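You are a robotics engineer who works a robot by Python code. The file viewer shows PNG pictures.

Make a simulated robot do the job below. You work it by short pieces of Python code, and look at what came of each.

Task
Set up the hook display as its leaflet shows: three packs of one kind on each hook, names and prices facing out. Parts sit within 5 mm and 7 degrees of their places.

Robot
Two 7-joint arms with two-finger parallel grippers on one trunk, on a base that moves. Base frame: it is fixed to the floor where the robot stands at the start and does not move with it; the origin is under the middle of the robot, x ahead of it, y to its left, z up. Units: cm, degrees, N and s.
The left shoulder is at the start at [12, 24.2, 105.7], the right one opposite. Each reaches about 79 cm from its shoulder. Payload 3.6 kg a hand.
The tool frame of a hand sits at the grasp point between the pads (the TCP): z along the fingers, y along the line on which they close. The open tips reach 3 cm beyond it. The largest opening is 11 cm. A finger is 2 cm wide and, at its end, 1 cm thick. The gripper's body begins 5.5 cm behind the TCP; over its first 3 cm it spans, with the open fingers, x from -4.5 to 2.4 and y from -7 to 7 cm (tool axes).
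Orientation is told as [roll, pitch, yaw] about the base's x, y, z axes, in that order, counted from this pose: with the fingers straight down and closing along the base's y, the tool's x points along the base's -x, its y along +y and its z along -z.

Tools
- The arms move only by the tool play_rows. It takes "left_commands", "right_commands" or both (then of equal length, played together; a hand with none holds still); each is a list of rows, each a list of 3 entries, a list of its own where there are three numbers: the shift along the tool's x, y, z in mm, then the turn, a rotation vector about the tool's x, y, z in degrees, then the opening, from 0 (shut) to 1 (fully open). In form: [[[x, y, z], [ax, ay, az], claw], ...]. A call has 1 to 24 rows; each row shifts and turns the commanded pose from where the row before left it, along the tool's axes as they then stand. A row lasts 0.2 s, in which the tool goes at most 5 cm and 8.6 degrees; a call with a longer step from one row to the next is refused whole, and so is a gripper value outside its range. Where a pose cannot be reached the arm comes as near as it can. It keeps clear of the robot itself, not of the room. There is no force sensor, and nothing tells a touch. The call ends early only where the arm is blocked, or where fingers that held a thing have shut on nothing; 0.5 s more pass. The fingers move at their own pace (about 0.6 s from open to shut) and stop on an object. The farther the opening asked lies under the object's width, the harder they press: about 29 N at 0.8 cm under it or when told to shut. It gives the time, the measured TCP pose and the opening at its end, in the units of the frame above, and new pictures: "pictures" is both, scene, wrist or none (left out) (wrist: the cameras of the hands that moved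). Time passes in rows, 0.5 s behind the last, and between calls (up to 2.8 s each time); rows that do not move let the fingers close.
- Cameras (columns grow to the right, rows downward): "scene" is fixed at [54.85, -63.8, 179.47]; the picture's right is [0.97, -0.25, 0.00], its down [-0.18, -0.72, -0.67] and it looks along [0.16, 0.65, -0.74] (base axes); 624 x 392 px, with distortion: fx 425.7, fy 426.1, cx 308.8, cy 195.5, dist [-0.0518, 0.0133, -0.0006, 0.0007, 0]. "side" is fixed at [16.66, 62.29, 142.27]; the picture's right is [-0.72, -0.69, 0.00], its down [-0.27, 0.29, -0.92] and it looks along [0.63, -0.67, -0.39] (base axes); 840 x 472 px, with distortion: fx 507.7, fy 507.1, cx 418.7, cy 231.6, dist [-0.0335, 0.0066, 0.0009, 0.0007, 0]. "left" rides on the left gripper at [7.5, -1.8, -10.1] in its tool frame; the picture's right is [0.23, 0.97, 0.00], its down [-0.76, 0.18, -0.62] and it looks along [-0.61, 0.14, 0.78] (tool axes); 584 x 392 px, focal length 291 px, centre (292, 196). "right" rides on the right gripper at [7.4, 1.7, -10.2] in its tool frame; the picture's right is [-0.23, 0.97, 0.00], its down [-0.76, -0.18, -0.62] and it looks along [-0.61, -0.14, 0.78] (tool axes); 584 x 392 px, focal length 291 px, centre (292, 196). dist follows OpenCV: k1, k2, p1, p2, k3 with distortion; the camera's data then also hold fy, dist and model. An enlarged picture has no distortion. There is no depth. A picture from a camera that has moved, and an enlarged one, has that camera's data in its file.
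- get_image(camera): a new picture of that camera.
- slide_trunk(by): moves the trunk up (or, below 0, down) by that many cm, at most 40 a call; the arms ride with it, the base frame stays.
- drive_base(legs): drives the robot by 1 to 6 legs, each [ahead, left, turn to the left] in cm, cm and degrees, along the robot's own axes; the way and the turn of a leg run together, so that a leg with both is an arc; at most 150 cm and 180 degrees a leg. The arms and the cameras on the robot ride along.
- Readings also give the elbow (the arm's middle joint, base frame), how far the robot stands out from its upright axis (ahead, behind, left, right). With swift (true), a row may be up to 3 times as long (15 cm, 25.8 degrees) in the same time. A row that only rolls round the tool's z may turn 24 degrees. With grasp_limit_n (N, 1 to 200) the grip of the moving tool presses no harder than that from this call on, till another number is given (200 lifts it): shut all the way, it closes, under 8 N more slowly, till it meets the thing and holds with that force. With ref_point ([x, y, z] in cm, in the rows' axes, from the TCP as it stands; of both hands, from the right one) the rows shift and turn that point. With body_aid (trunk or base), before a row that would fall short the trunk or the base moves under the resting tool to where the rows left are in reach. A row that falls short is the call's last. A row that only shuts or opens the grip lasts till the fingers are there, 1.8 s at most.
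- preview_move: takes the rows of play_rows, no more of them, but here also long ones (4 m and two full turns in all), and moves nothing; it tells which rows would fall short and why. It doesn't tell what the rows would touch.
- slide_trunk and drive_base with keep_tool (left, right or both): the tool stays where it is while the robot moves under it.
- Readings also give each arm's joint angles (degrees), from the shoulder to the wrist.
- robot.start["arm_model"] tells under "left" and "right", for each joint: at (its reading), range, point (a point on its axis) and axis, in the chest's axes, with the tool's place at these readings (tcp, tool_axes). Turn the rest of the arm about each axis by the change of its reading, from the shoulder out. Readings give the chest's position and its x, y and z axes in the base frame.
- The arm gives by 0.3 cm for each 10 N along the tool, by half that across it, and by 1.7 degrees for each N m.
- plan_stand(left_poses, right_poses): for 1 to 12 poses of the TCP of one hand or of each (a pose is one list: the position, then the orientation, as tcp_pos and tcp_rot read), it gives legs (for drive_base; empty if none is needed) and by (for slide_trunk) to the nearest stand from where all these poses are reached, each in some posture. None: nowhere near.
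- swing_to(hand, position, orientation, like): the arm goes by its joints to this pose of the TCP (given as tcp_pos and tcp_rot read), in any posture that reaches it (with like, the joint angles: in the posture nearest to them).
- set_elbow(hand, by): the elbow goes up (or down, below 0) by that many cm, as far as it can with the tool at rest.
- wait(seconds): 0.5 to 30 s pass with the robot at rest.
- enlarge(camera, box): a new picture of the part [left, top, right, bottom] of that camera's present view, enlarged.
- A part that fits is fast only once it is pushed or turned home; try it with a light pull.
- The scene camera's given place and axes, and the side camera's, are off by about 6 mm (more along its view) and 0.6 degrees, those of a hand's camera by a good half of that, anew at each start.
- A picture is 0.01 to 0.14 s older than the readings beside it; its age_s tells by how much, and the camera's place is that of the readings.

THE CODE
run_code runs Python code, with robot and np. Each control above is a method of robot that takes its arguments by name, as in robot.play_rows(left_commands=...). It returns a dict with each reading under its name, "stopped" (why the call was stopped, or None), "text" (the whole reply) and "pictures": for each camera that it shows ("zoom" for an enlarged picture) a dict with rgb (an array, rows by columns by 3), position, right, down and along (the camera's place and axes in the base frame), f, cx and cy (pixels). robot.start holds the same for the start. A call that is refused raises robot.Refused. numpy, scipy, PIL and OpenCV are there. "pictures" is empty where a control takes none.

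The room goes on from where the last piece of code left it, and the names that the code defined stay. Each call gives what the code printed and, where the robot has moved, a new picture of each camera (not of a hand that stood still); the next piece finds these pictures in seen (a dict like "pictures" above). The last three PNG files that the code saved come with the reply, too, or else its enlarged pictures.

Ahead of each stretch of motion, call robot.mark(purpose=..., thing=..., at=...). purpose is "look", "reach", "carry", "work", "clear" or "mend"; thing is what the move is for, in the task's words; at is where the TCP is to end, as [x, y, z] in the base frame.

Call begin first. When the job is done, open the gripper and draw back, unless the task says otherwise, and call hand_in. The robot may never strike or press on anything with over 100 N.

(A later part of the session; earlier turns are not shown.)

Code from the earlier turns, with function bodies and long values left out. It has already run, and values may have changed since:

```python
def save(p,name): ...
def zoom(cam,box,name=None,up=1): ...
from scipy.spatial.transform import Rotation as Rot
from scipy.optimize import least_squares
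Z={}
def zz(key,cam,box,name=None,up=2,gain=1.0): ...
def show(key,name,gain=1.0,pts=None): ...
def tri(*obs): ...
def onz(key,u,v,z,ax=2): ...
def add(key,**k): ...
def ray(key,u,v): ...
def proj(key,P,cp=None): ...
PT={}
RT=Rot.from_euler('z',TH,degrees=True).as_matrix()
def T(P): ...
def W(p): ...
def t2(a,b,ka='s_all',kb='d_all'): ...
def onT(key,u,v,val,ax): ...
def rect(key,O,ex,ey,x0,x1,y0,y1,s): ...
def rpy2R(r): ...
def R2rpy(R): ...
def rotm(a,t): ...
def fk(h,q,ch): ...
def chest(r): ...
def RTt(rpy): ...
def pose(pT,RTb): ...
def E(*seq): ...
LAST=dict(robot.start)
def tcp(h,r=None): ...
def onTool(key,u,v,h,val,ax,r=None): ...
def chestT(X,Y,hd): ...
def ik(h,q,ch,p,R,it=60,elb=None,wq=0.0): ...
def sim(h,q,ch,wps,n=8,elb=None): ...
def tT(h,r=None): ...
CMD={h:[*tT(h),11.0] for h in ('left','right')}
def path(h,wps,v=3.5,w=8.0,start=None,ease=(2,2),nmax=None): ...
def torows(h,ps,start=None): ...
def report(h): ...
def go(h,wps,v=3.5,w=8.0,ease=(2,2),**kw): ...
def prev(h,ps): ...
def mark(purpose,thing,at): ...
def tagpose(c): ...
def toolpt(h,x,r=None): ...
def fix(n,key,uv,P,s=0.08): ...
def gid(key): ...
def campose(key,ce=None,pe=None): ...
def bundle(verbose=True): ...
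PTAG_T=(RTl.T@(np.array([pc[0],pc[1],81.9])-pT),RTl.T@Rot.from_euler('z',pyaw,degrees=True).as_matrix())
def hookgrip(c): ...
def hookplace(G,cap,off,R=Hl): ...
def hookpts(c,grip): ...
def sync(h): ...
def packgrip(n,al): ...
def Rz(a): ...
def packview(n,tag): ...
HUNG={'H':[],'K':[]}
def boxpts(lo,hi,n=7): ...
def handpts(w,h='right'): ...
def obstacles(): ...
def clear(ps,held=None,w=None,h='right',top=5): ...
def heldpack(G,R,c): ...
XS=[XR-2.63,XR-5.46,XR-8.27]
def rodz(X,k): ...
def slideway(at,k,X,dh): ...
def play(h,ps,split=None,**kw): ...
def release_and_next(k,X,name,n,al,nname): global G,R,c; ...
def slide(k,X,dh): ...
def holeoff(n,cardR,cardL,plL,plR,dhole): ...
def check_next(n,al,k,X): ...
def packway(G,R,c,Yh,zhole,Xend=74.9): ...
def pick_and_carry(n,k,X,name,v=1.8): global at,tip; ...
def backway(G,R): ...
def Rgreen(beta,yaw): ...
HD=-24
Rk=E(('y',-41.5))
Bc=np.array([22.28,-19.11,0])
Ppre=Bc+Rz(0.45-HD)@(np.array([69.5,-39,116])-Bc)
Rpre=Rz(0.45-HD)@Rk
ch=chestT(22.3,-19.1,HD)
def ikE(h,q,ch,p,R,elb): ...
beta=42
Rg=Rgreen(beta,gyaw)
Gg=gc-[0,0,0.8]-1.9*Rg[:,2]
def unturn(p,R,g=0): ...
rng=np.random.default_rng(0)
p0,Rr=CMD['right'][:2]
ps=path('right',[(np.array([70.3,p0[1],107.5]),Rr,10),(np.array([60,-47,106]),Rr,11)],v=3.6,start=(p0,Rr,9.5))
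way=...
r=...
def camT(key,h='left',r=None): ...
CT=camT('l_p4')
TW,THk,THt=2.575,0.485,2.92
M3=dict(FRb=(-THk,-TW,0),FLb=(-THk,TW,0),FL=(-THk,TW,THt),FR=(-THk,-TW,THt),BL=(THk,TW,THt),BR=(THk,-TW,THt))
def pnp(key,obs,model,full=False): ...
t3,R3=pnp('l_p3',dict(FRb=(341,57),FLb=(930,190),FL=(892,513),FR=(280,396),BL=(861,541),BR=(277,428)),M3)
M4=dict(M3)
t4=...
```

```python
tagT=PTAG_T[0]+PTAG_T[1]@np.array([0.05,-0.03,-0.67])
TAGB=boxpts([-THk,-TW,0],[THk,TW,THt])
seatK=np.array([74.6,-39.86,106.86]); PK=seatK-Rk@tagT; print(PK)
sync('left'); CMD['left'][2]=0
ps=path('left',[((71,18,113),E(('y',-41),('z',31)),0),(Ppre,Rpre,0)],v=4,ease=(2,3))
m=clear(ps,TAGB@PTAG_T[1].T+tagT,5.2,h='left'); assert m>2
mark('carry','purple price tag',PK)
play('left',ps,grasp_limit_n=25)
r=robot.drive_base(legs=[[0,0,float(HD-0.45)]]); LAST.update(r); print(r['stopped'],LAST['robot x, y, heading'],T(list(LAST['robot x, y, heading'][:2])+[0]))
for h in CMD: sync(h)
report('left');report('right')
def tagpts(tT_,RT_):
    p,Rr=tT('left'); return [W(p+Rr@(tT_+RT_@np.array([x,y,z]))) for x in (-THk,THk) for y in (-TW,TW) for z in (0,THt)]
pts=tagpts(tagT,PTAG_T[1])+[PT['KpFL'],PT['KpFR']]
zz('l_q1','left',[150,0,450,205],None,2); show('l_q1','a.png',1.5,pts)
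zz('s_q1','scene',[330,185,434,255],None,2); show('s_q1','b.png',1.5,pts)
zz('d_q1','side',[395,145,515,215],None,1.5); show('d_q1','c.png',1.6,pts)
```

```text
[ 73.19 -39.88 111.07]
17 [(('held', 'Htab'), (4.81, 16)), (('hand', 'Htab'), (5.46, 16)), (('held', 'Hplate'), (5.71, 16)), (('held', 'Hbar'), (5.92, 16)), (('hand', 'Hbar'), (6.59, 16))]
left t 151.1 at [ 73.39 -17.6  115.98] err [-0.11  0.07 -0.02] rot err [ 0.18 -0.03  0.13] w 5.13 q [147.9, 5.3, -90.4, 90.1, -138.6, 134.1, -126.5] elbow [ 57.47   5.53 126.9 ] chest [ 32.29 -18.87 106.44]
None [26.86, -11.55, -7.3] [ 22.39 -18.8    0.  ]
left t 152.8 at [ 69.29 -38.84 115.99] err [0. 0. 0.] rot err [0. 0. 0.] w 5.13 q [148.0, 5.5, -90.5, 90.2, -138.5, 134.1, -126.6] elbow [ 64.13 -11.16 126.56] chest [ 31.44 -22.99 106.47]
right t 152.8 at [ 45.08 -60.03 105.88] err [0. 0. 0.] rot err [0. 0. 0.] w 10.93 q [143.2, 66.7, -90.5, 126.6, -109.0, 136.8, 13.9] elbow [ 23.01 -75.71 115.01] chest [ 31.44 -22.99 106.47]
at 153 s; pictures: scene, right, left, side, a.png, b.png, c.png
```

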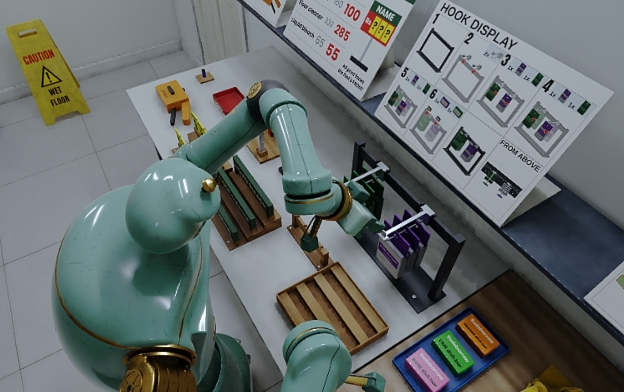

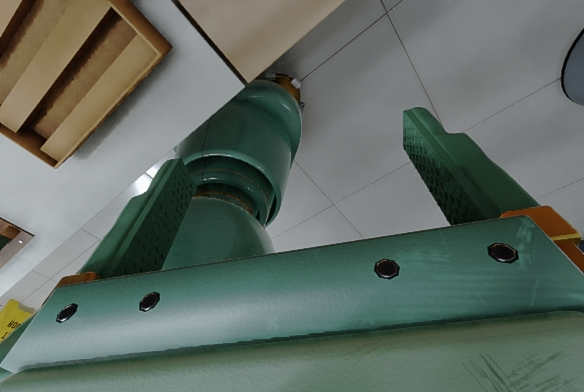

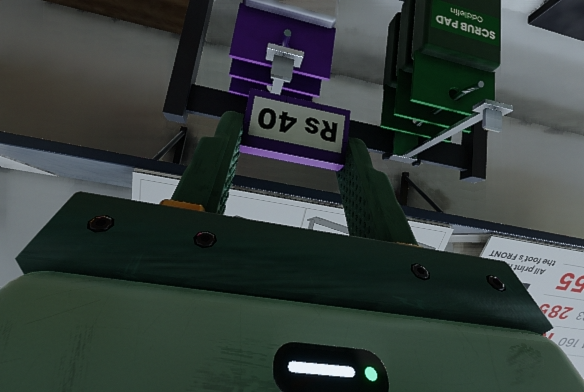

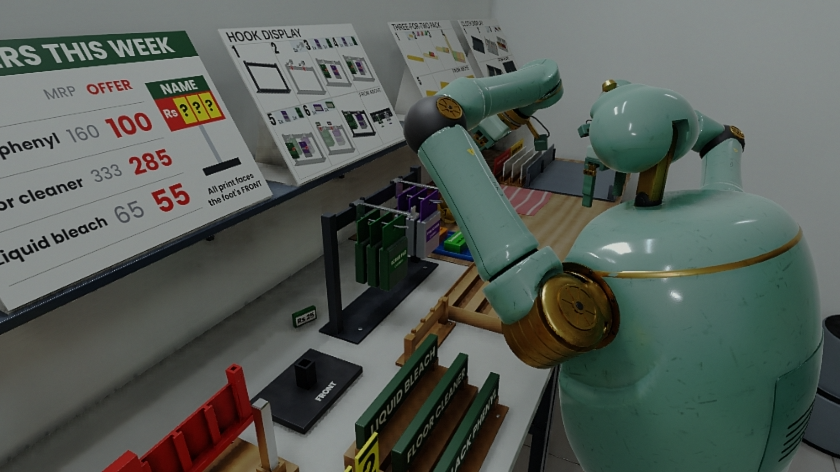

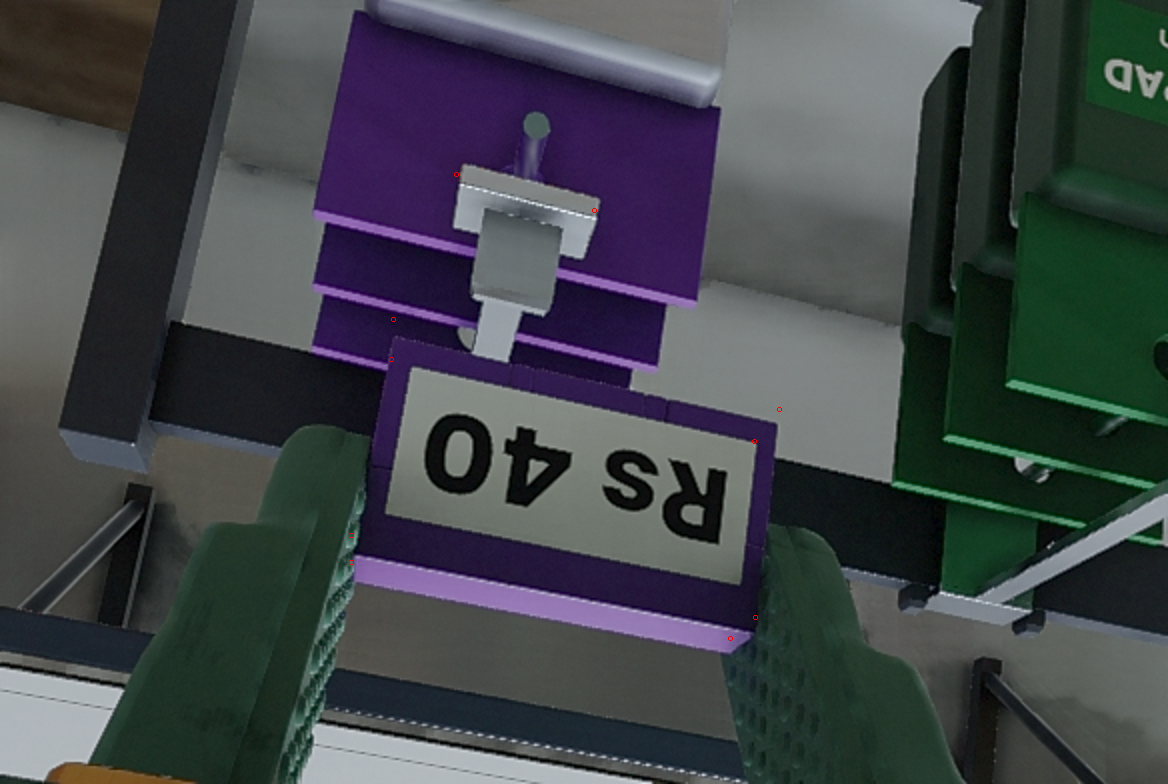

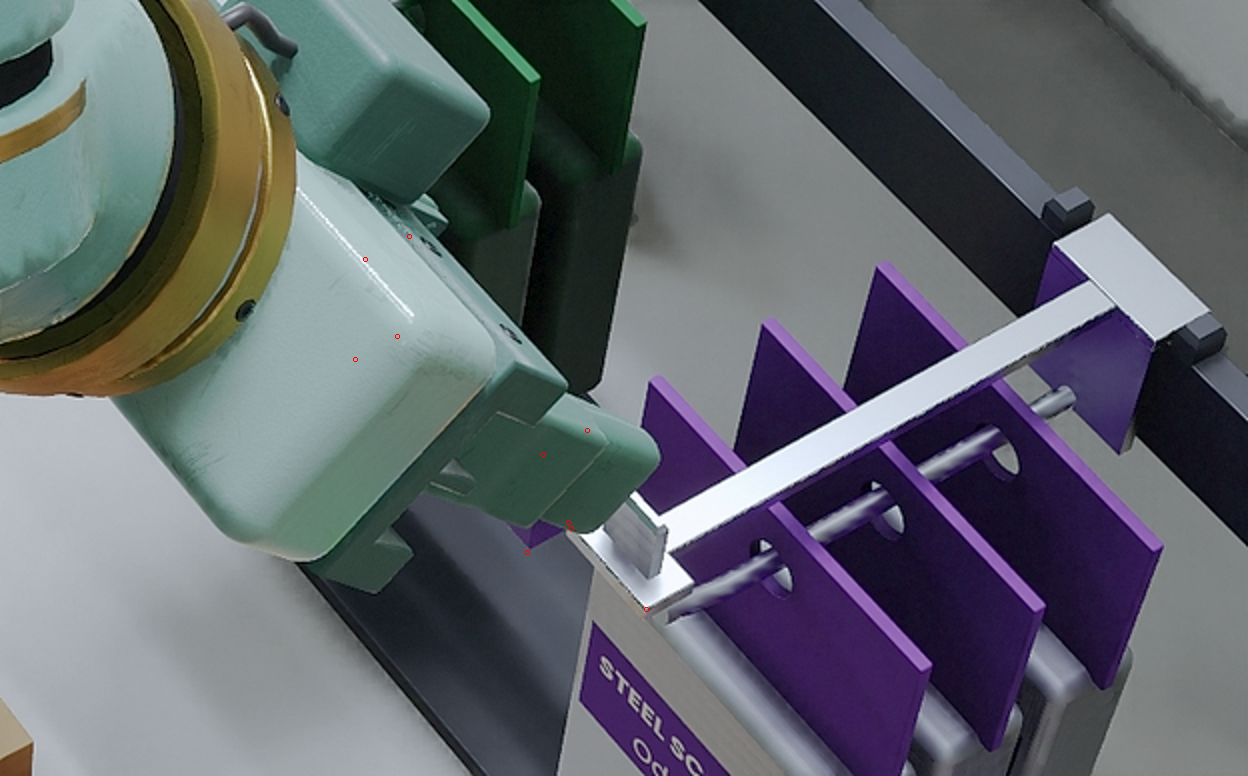

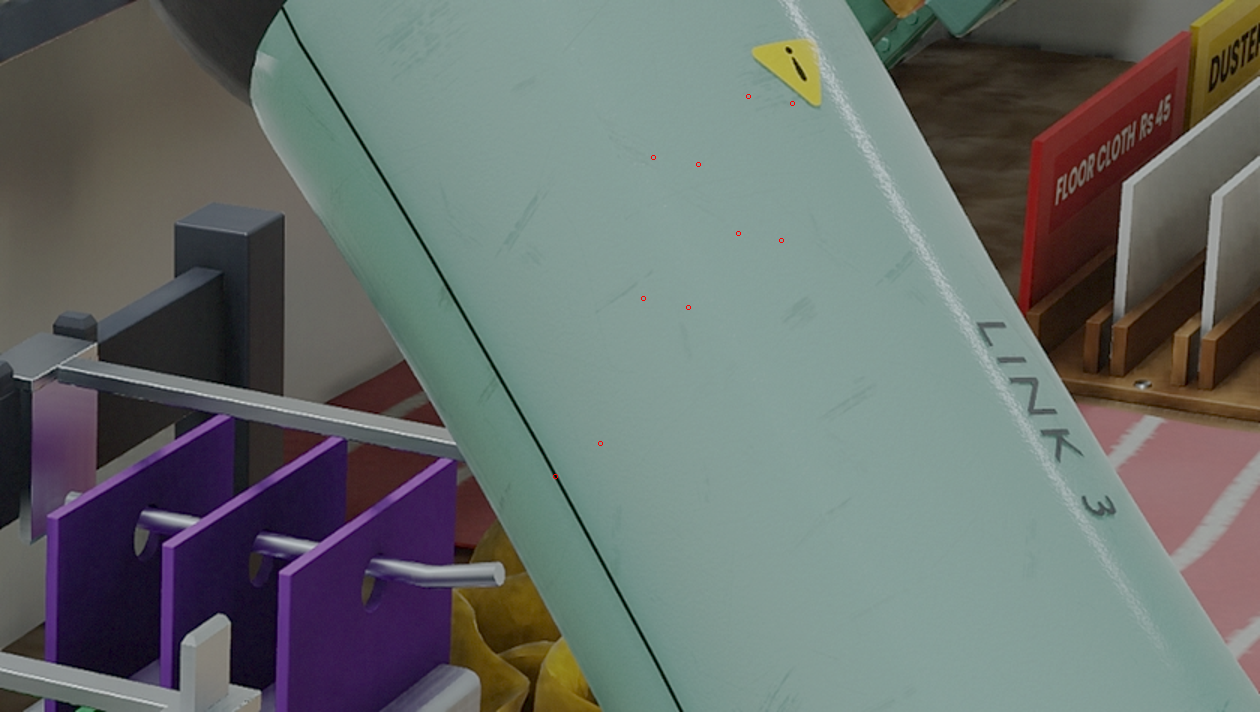

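```python
go('left',[(PK+[-0.06,0,3.2],Rk,0),(PK+[-0.05,0,2.15],Rk,0)],v=1.5,ease=(1,2))
pts=tagpts(tagT,PTAG_T[1])+[PT['KpFL'],PT['KpFR']]
zz('l_q2','left',[170,0,430,180],'a.png',2,1.5)
zz('s_q2','scene',[350,200,430,255],'b.png',2,1.5)
zz('l_q3','left',[370,30,584,180],'c.png',2,1.6)
for n in ['KpFL','KpFR','Ktip','RpFR','RpFL']: print(n,proj('l_q2',PT[n]).round())
for n in ['HpFL','HpFR','Htip','LpFR','LpFL']: print(n,proj('l_q3',PT[n]).round())
print([proj('s_q2',p).round() for p in pts])
```

```text
left t 154.9 at [ 73.03 -39.85 113.25] err [-0.11  0.02  0.03] rot err [-0.22  0.1  -0.15] w 5.13 q [142.8, 6.2, -92.6, 88.2, -140.2, 128.2, -125.3] elbow [ 66.35 -11.26 124.56] chest [ 31.42 -23.01 106.48]
KpFL [719. 286.]
KpFR [524. 236.]
Ktip [622. 152.]
RpFR [-34. 550.]
RpFL [ 66. 570.]
HpFL [1186.  530.]
HpFR [1017.  489.]
Htip [944. 356.]
LpFR [784. 883.]
LpFL [865. 900.]
[array([617., 546.]), array([642., 426.]), array([399., 306.]), array([417., 184.]), array([670., 516.]), array([696., 396.]), array([451., 278.]), array([471., 156.]), array([441., 454.]), array([541., 565.])]
at 155 s; pictures: scene, left, side, a.png, b.png, c.png
```

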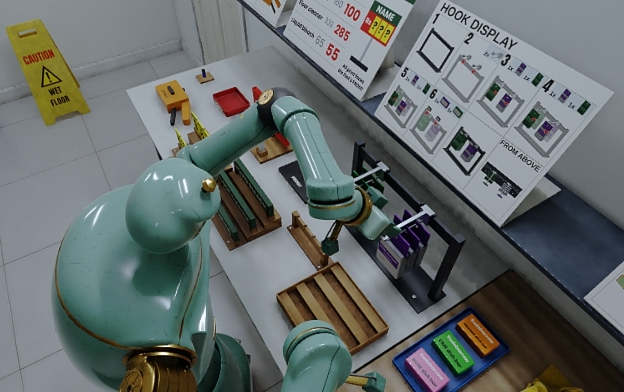

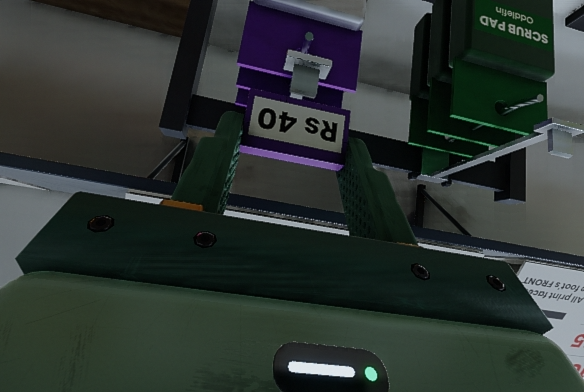

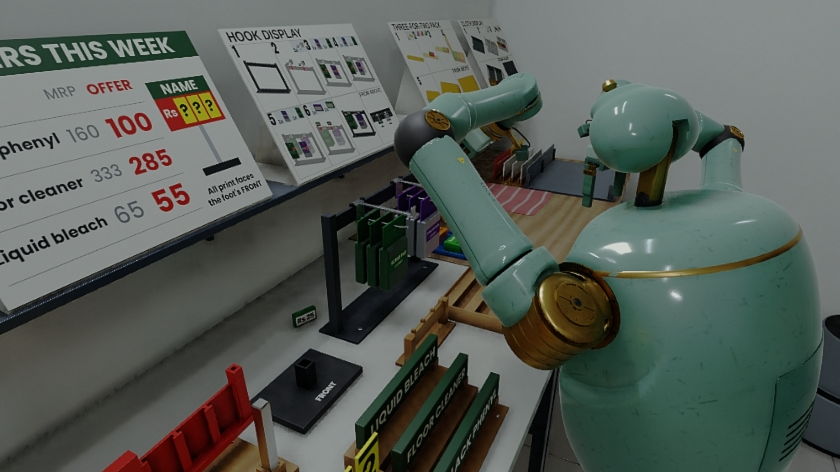

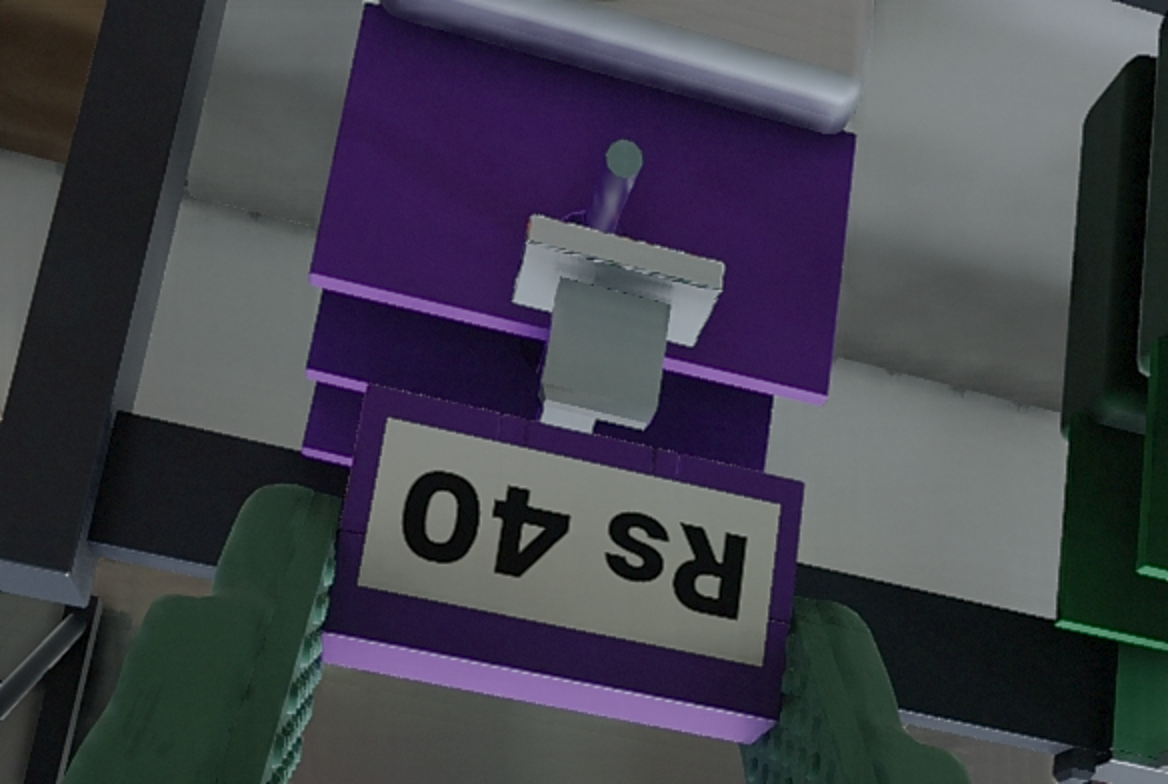

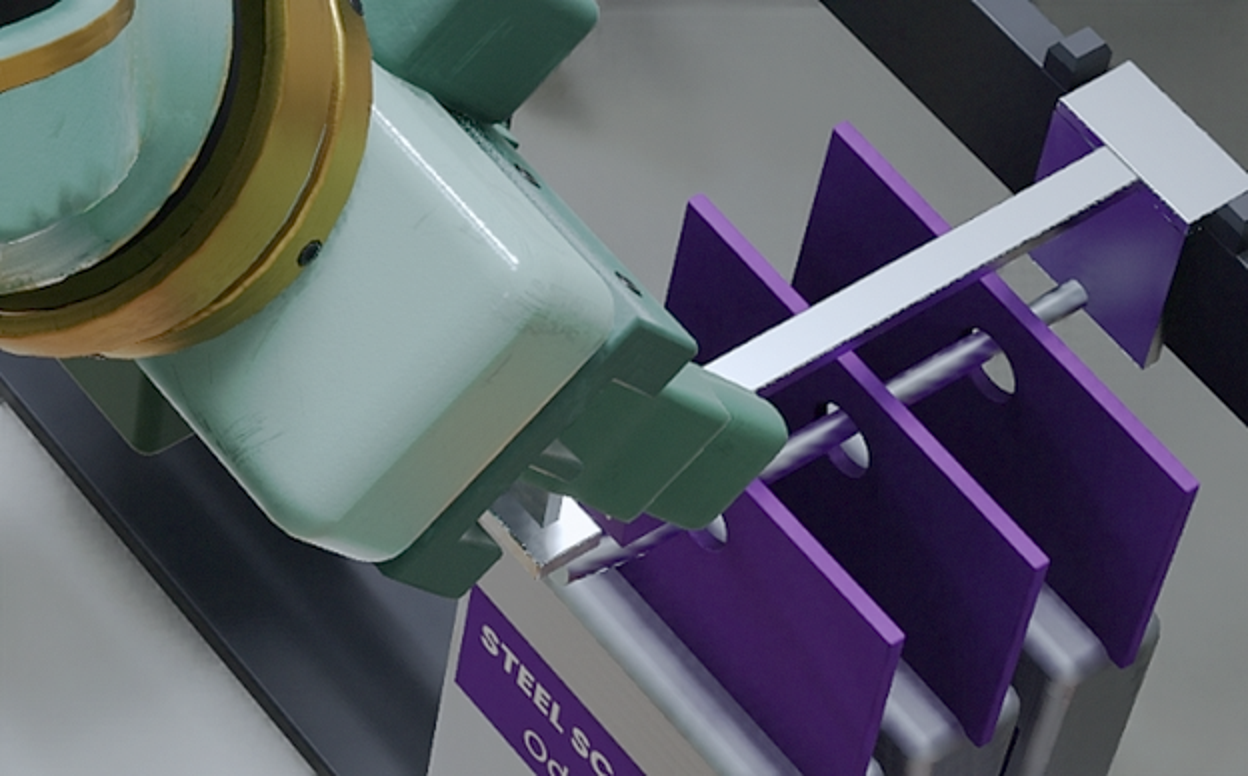

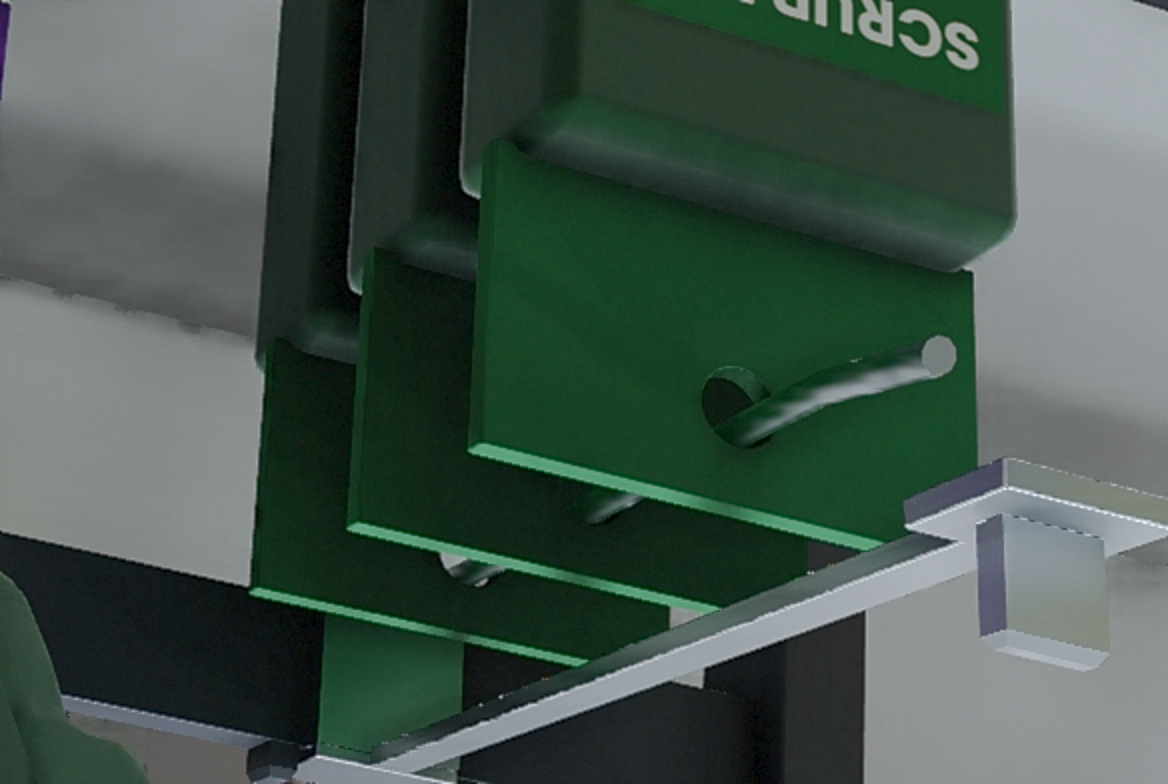

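```python
def resect(obs):
    k0=obs[0][0]; o,Rc=campose(k0)
    def cp(x): return o+x[:3],Rc@Rot.from_rotvec(np.radians(x[3:])).as_matrix()
    s=least_squares(lambda x:np.r_[np.concatenate([(proj(k,P,cp(x))-uv)/2 for k,P,uv in obs]),x/0.3],np.zeros(6)); print('cam shift',T(s.x[:3]),s.x[3:],(s.fun[:-6]*2).round(1)); return cp(s.x)
def tagfit(obs,t0,R0_):
    def ps_(x): return t0+x[:3],Rot.from_rotvec(np.radians(x[3:])).as_matrix()@R0_
    def f(x):
        t,Rm=ps_(x); return np.r_[np.concatenate([(proj(k,W(t+Rm@np.array(M4[n])),cp)-uv)/1.5 for k,cp,n,uv in obs]),x[3:]/1.0]
    s=least_squares(f,np.zeros(6)); print('tag',t0+s.x[:3],'rot',np.degrees(Rot.from_matrix(ps_(s.x)[1]).as_rotvec()),(s.fun*1.5).round(1)); return ps_(s.x)
cp=resect([('l_q2',PT['KpFL'],(722,291)),('l_q2',PT['KpFR'],(526,242)),('l_q2',PT['Ktip'],(624,158)),('l_q2',PT['RpFL'],(72,573)),('l_q2',W([78.83,-35.66,104.96]),(825,400)),('l_q2',W([78.85,-43.95,104.87]),(312,280)),('l_q2',W([84.56,-44.16,104.98]),(304,454)),('l_q3',PT['HpFR'],(1006,488)),('l_q3',PT['Htip'],(939,356))])
ob=[('l_q2',cp,n,uv) for n,uv in dict(FRb=(367,384),FLb=(804,484),FL=(779,720),FR=(326,632),BL=(747,743),BR=(324,662),a=(387,417),b=(779,505),c=(761,666),d=(358,585)).items()]
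Rt0=Rot.from_euler('y',-1.5,degrees=True).as_matrix()
tagfit(ob,seatK+[0,0,2.15],Rt0)
t,Rm=tagfit(ob+[('s_q2',None,'FRb',(620,545))],seatK+[0,0,2.15],Rt0)
print(onT('s_q2',546,526,106.86,2),onT('s_q2',560,519,106.86,2))
```

```text
cam shift [-0.13 -0.08  0.03] [0.01 0.01 0.21] [-1.4  0.5  0.9  0.8 -1.2  0.  -1.5  1.1 -3.1  4.   3.  -3.1  2.  -2.7  2.8 -0.6 -2.  -0.3]
tag [ 74.33 -39.96 109.17] rot [-0.9  -0.72 -1.26] [ 0.7  0.7 -0.3  0.1  0.1  0.7 -2.   0.4  2.5 -1.3 -1.9 -1.5  1.   1.1 -0.8  0.2 -0.3 -0.1  1.1 -0.3 -1.3  1.2 -1.9]
tag [ 74.39 -39.95 109.15] rot [-0.62 -0.91 -0.42] [ 1.5  2.5 -0.4  0.2 -0.8 -0.  -2.3 -0.2  2.7 -1.4 -1.  -1.7  1.5  2.5 -1.1  0.3 -1.2 -0.7  0.9 -0.5 -1.8  1.7 -0.9  0.9 -0.6]
[ 74.53 -40.54 106.86] [ 74.79 -40.54 106.86]
at 155 s; pictures: none, as the robot has not moved
```

```python
c1=CMD['left'][0].copy()
mark('work','purple price tag',c1+[0.2,0.06,-2.35])
go('left',[(c1+[0.17,0.06,-0.4],Rk,0),(c1+[0.21,0.06,-2.35],Rk,0)],v=0.5,ease=(1,1))
zz('l_q4','left',[170,20,430,200],'a.png',2,1.5)
zz('s_q4','scene',[350,200,430,255],'b.png',2,1.5)
```

```text
left t 156.4 at [ 73.31 -39.92 111.08] err [-0.04 -0.1   0.21] rot err [-0.22  0.1  -0.15] w 5.13 q [141.4, 6.7, -94.4, 91.0, -139.3, 125.4, -121.0] elbow [ 66.9  -11.22 123.83] chest [ 31.38 -23.   106.5 ]
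at 156 s; pictures: scene, left, side, a.png, b.png
```

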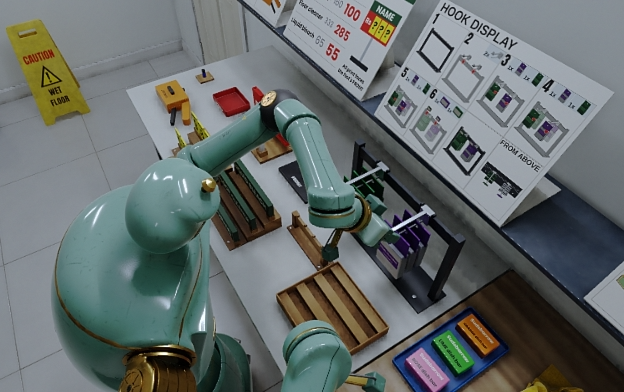

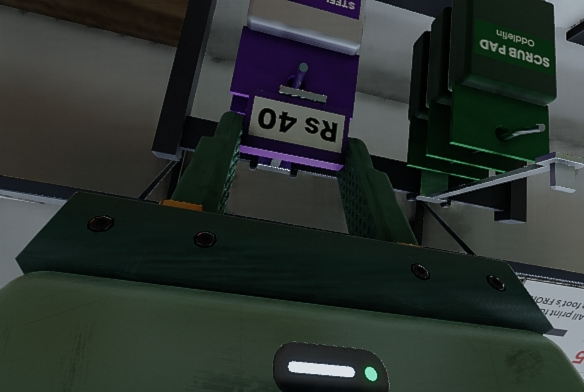

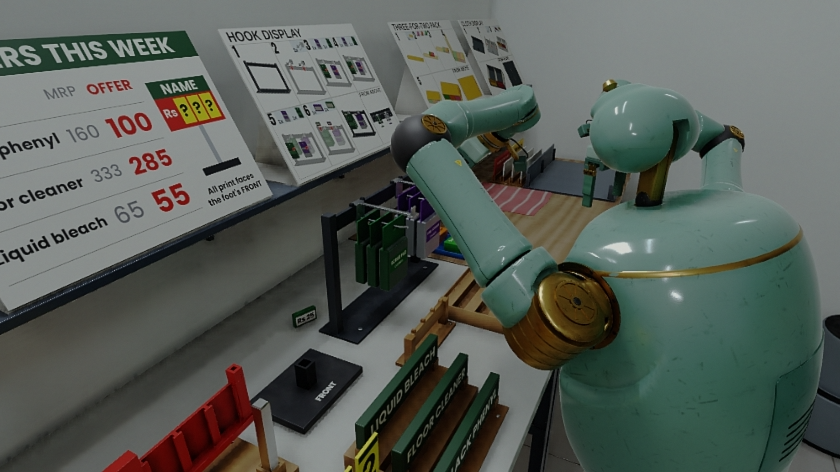

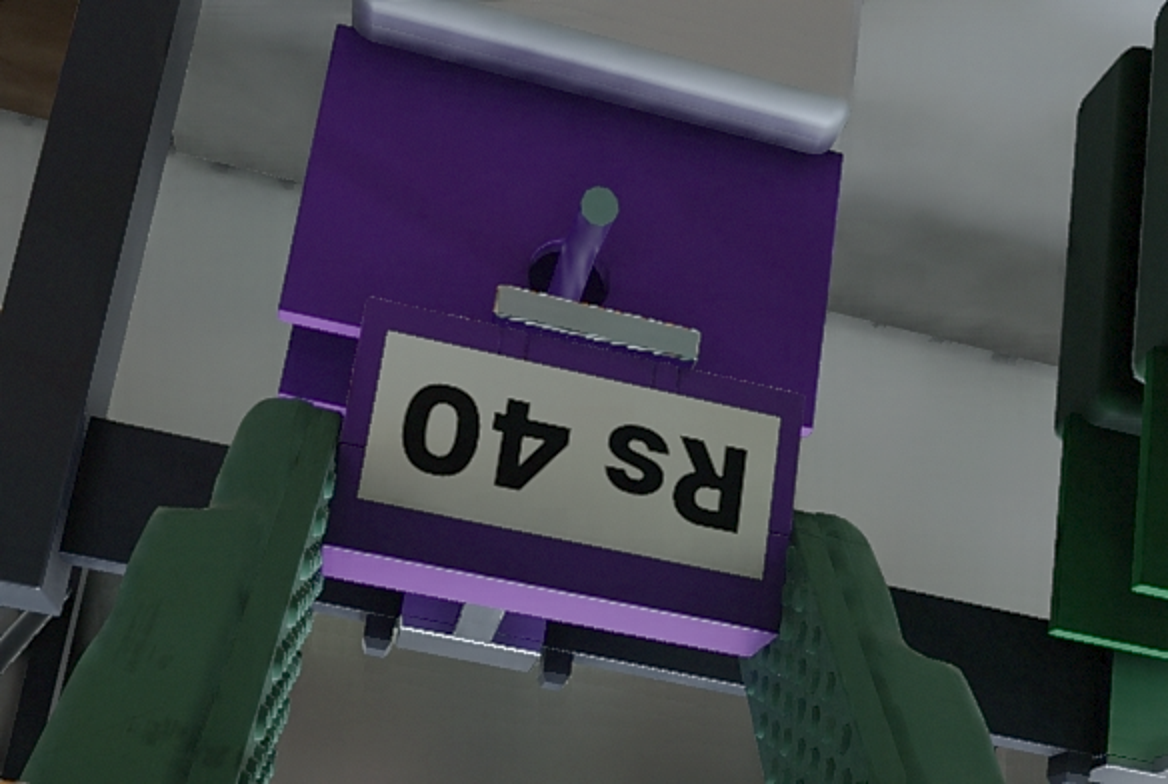

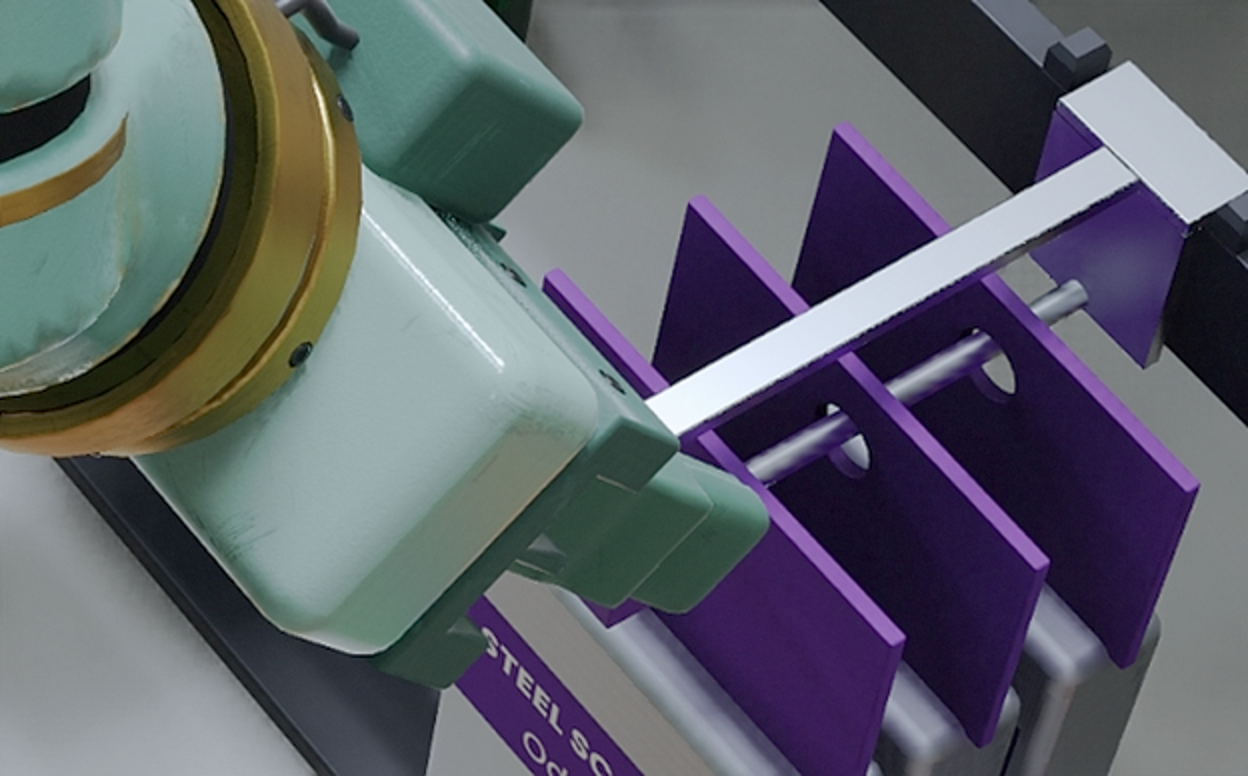

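```python
zz('l_q5','left',[255,65,352,130],'a.png',2,2.2)
ch=(T(LAST['chest position']),RT.T@chest(LAST)[1])
q=np.array(LAST['left_joint angles'])
q1=sim('left',q,ch,[((70,-39,115),Rk)],n=2)
for nm,ww in dict(
 a=[((74,-26,117),Rgreen(beta,0)),((79,-11,104),Rgreen(beta,0))],
 b=[((74,-22,116),E(('y',-20),('x',-42))),((79,-11,104),Rgreen(beta,0))],
 c=[((76,-12,113),Rgreen(beta,0)),((79,-11,104),Rgreen(beta,0))]).items():
    print(nm); sim('left',q1,ch,ww+[((84.5,-7,89),Rgreen(beta,0)),((94,-7,88),Rg),(Gg,Rg)],n=6)
```

```text
[ 70 -39 115] [ 148.    6.  -92.   91. -136.  130. -124.] err 0.00 elbow [ 65. -11. 127.]
a
[ 74 -26 117] [ 103.   36.  -32.  104. -127.  129.  -41.] err 0.00 elbow [ 74.   3. 107.]
[ 79 -11 104] [  64.   63.  -10.  113. -114.  118.  -61.] err 0.00 elbow [66. 18. 98.]
[84.5 -7.  89. ] [  37.   61.   -3.  102. -114.  103.  -79.] err 0.00 elbow [61. 20. 93.]
[94 -7 88] [  78.   50.  -38.   55. -123.  125. -128.] err 0.00 elbow [70. 11. 98.]
[ 95.81 -13.21  85.5 ] [  81.   40.  -40.   46. -126.  120. -127.] err 0.00 elbow [72.  6. 97.]
b
[ 74 -22 116] [ 118.   55.  -53.  121. -117.  105. -111.] err 0.00 elbow [ 70.  13. 112.]
[ 79 -11 104] [ 89.  79. -47. 113. -90.  94. -57.] err 0.00 elbow [ 63.  22. 105.]
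[84.5 -7.  89. ] [ 71.  81. -56. 102. -82.  74. -75.] err 0.00 elbow [ 62.  23. 103.]
[94 -7 88] [  90.   56.  -68.   55.  -96.  111. -124.] err 0.00 elbow [ 70.  13. 102.]
[ 95.81 -13.21  85.5 ] [  90.   45.  -68.   46.  -97.  107. -122.] err 0.00 elbow [ 73.   7. 101.]
c
[ 76 -12 113] [  96.   67.  -34.  110. -101.  116.  -52.] err 0.00 elbow [ 67.  18. 106.]
[ 79 -11 104] [ 77.  75. -33. 113. -95.  99. -57.] err 0.00 elbow [ 64.  22. 104.]
[84.5 -7.  89. ] [ 57.  79. -39. 102. -87.  78. -75.] err 0.00 elbow [ 61.  23. 102.]
[94 -7 88] [  85.   55.  -57.   55. -105.  115. -124.] err 0.00 elbow [ 70.  12. 100.]
[ 95.81 -13.21  85.5 ] [  87.   44.  -58.   46. -106.  111. -123.] err 0.00 elbow [72.  7. 99.]
at 156 s; pictures: a.png
```

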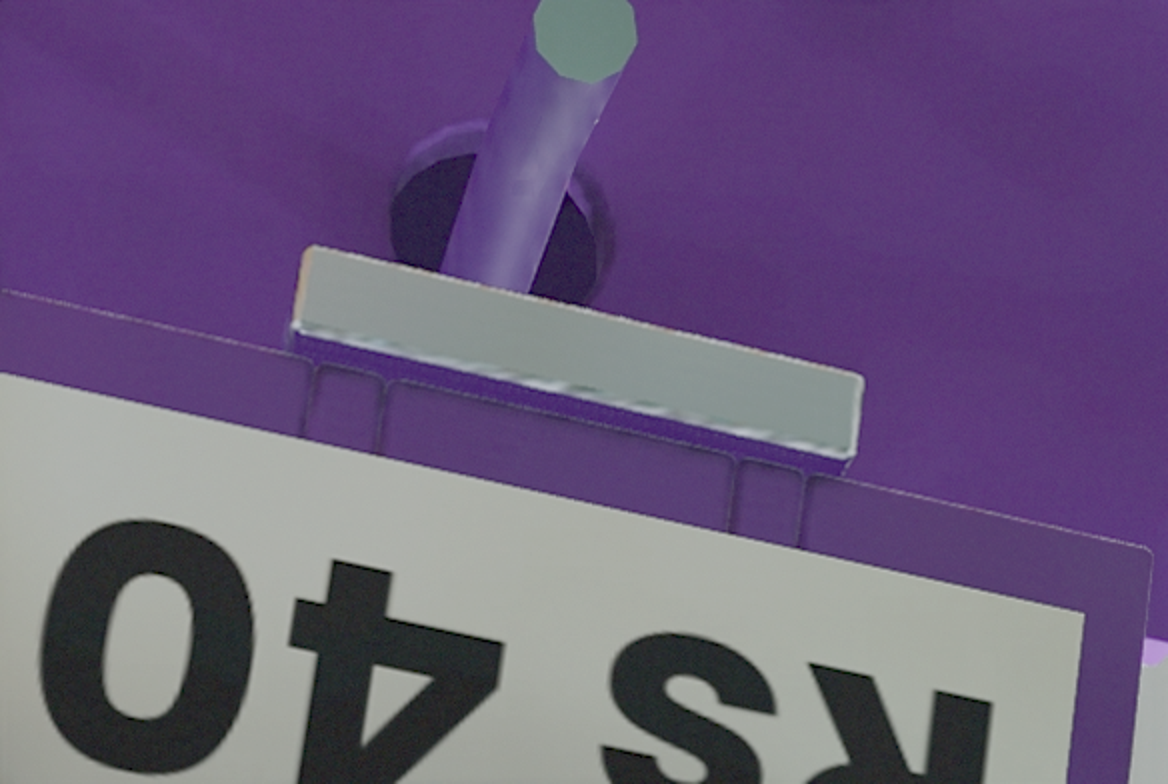

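```python
c2=CMD['left'][0].copy()
play('left',[(c2+[0,0,-0.1],Rk,0),(c2+[0,0,-0.2],Rk,0)])
zz('l_q6','left',[255,65,352,130],'a.png',2,2.2)
zz('s_q6','scene',[350,200,430,255],'b.png',2,1.5)
```

```text
left t 157.0 at [ 73.29 -39.88 110.91] err [-0.05 -0.07  0.24] rot err [-0.3  -0.1  -0.22] w 5.13 q [141.3, 6.9, -94.5, 91.4, -139.4, 125.2, -120.7] elbow [ 66.9  -11.54 123.98] chest [ 31.28 -23.02 106.41]
at 157 s; pictures: scene, side, a.png, b.png
```

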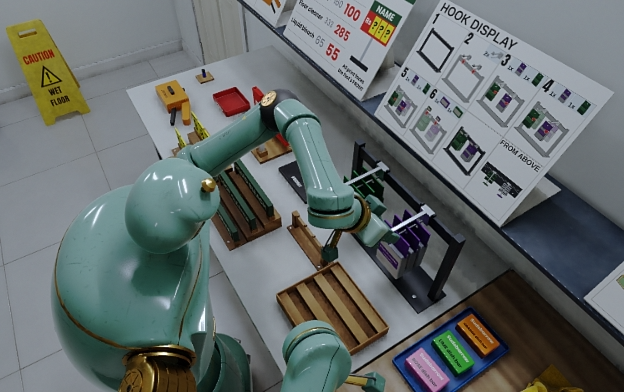

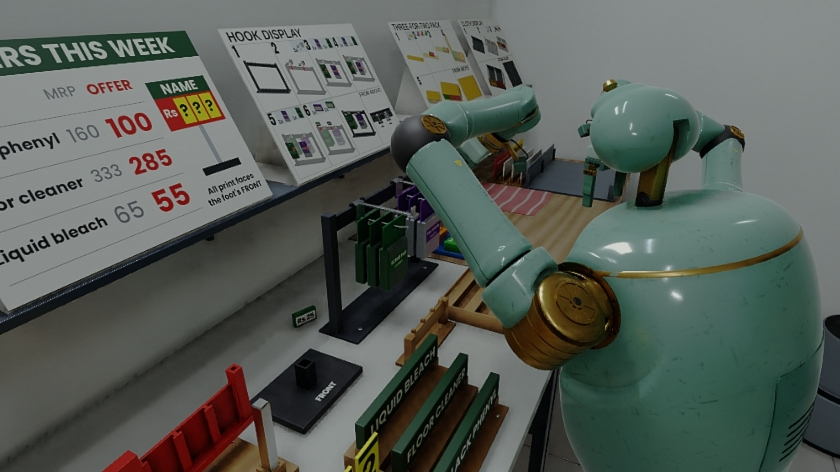

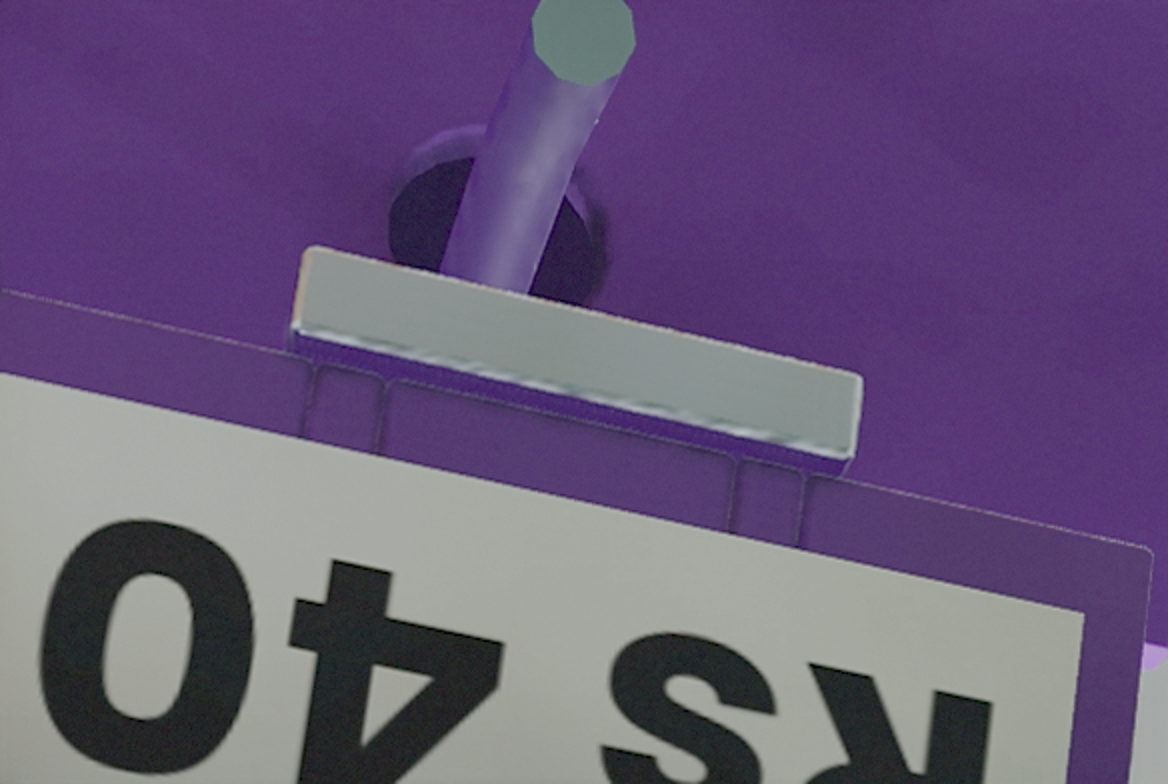

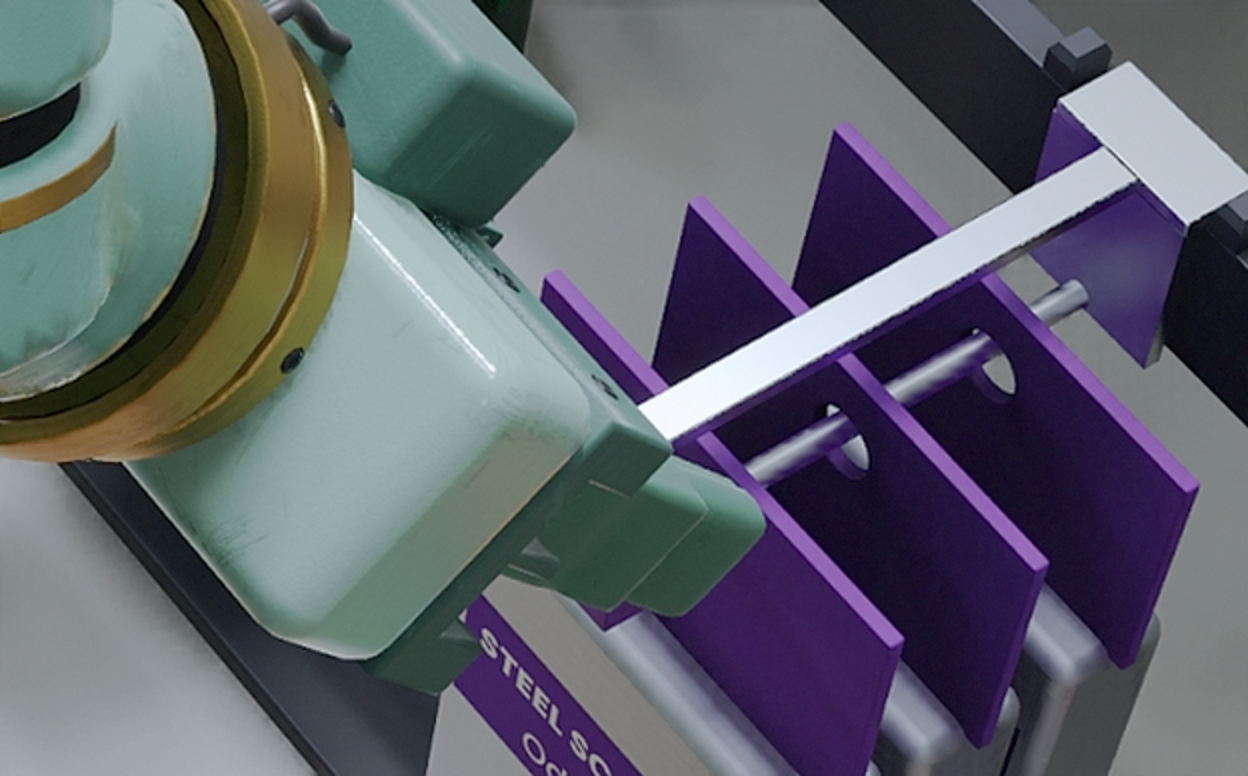

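```python
_obs0=obstacles
def obstacles():
    o=_obs0(); o['ptag']=([74.05,-42.5,106.9],[75.1,-37.25,109.9]); return o
c3=CMD['left'][0].copy()
ww=[(c3+[-3.2,0,4.2],Rk,7.5),(np.array([74,-22,116]),E(('y',-20),('x',-42)),5),(np.array([79,-11,104]),Rgreen(beta,0),3.2)]
ps=path('left',ww,v=3.5,w=8.3,start=(c3,Rk,7.5))
m=clear(ps[1:],h='left'); r=prev('left',ps[1::2]+[((84.5,-7,89),Rgreen(beta,0),3),((94,-7,88),Rg,3),(Gg,Rg,3)])
assert m>0.8 and 'short' not in r['text']
mark('clear','purple price tag',ww[0][0])
play('left',[(c3,Rk,7.5)])
mark('reach','green price tag',Gg)
play('left',ps)
zz('s_q7','scene',[335,165,439,255],'a.png',2,1.5)
zz('d_q7','side',[200,150,480,420],'b.png',1.5,1.6)
```

```text
20 [(('hand', 'ptag'), (1.84, 0)), (('hand', 'Htab'), (2.85, 6)), (('hand', 'Ktab'), (4.09, 0)), (('hand', 'postL'), (4.13, 19)), (('hand', 'Hbar'), (4.29, 6))]
every row is in reach
left t 157.7 at [ 73.18 -39.85 110.7 ] err [-0.17 -0.03  0.03] rot err [-0.22 -0.1  -0.15] w 7.53 q [141.2, 6.8, -94.6, 91.5, -139.5, 125.2, -120.5] elbow [ 66.98 -11.37 123.93] chest [ 31.33 -23.02 106.4 ]
left t 162.4 at [ 79.05 -10.91 104.09] err [0.05 0.09 0.09] rot err [0.1  0.3  0.08] w 3.14 q [88.3, 78.0, -45.7, 112.4, -90.6, 95.0, -56.8] elbow [ 63.4   22.3  105.23] chest [ 31.34 -22.99 106.42]
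at 162 s; pictures: scene, left, side, a.png, b.png
```

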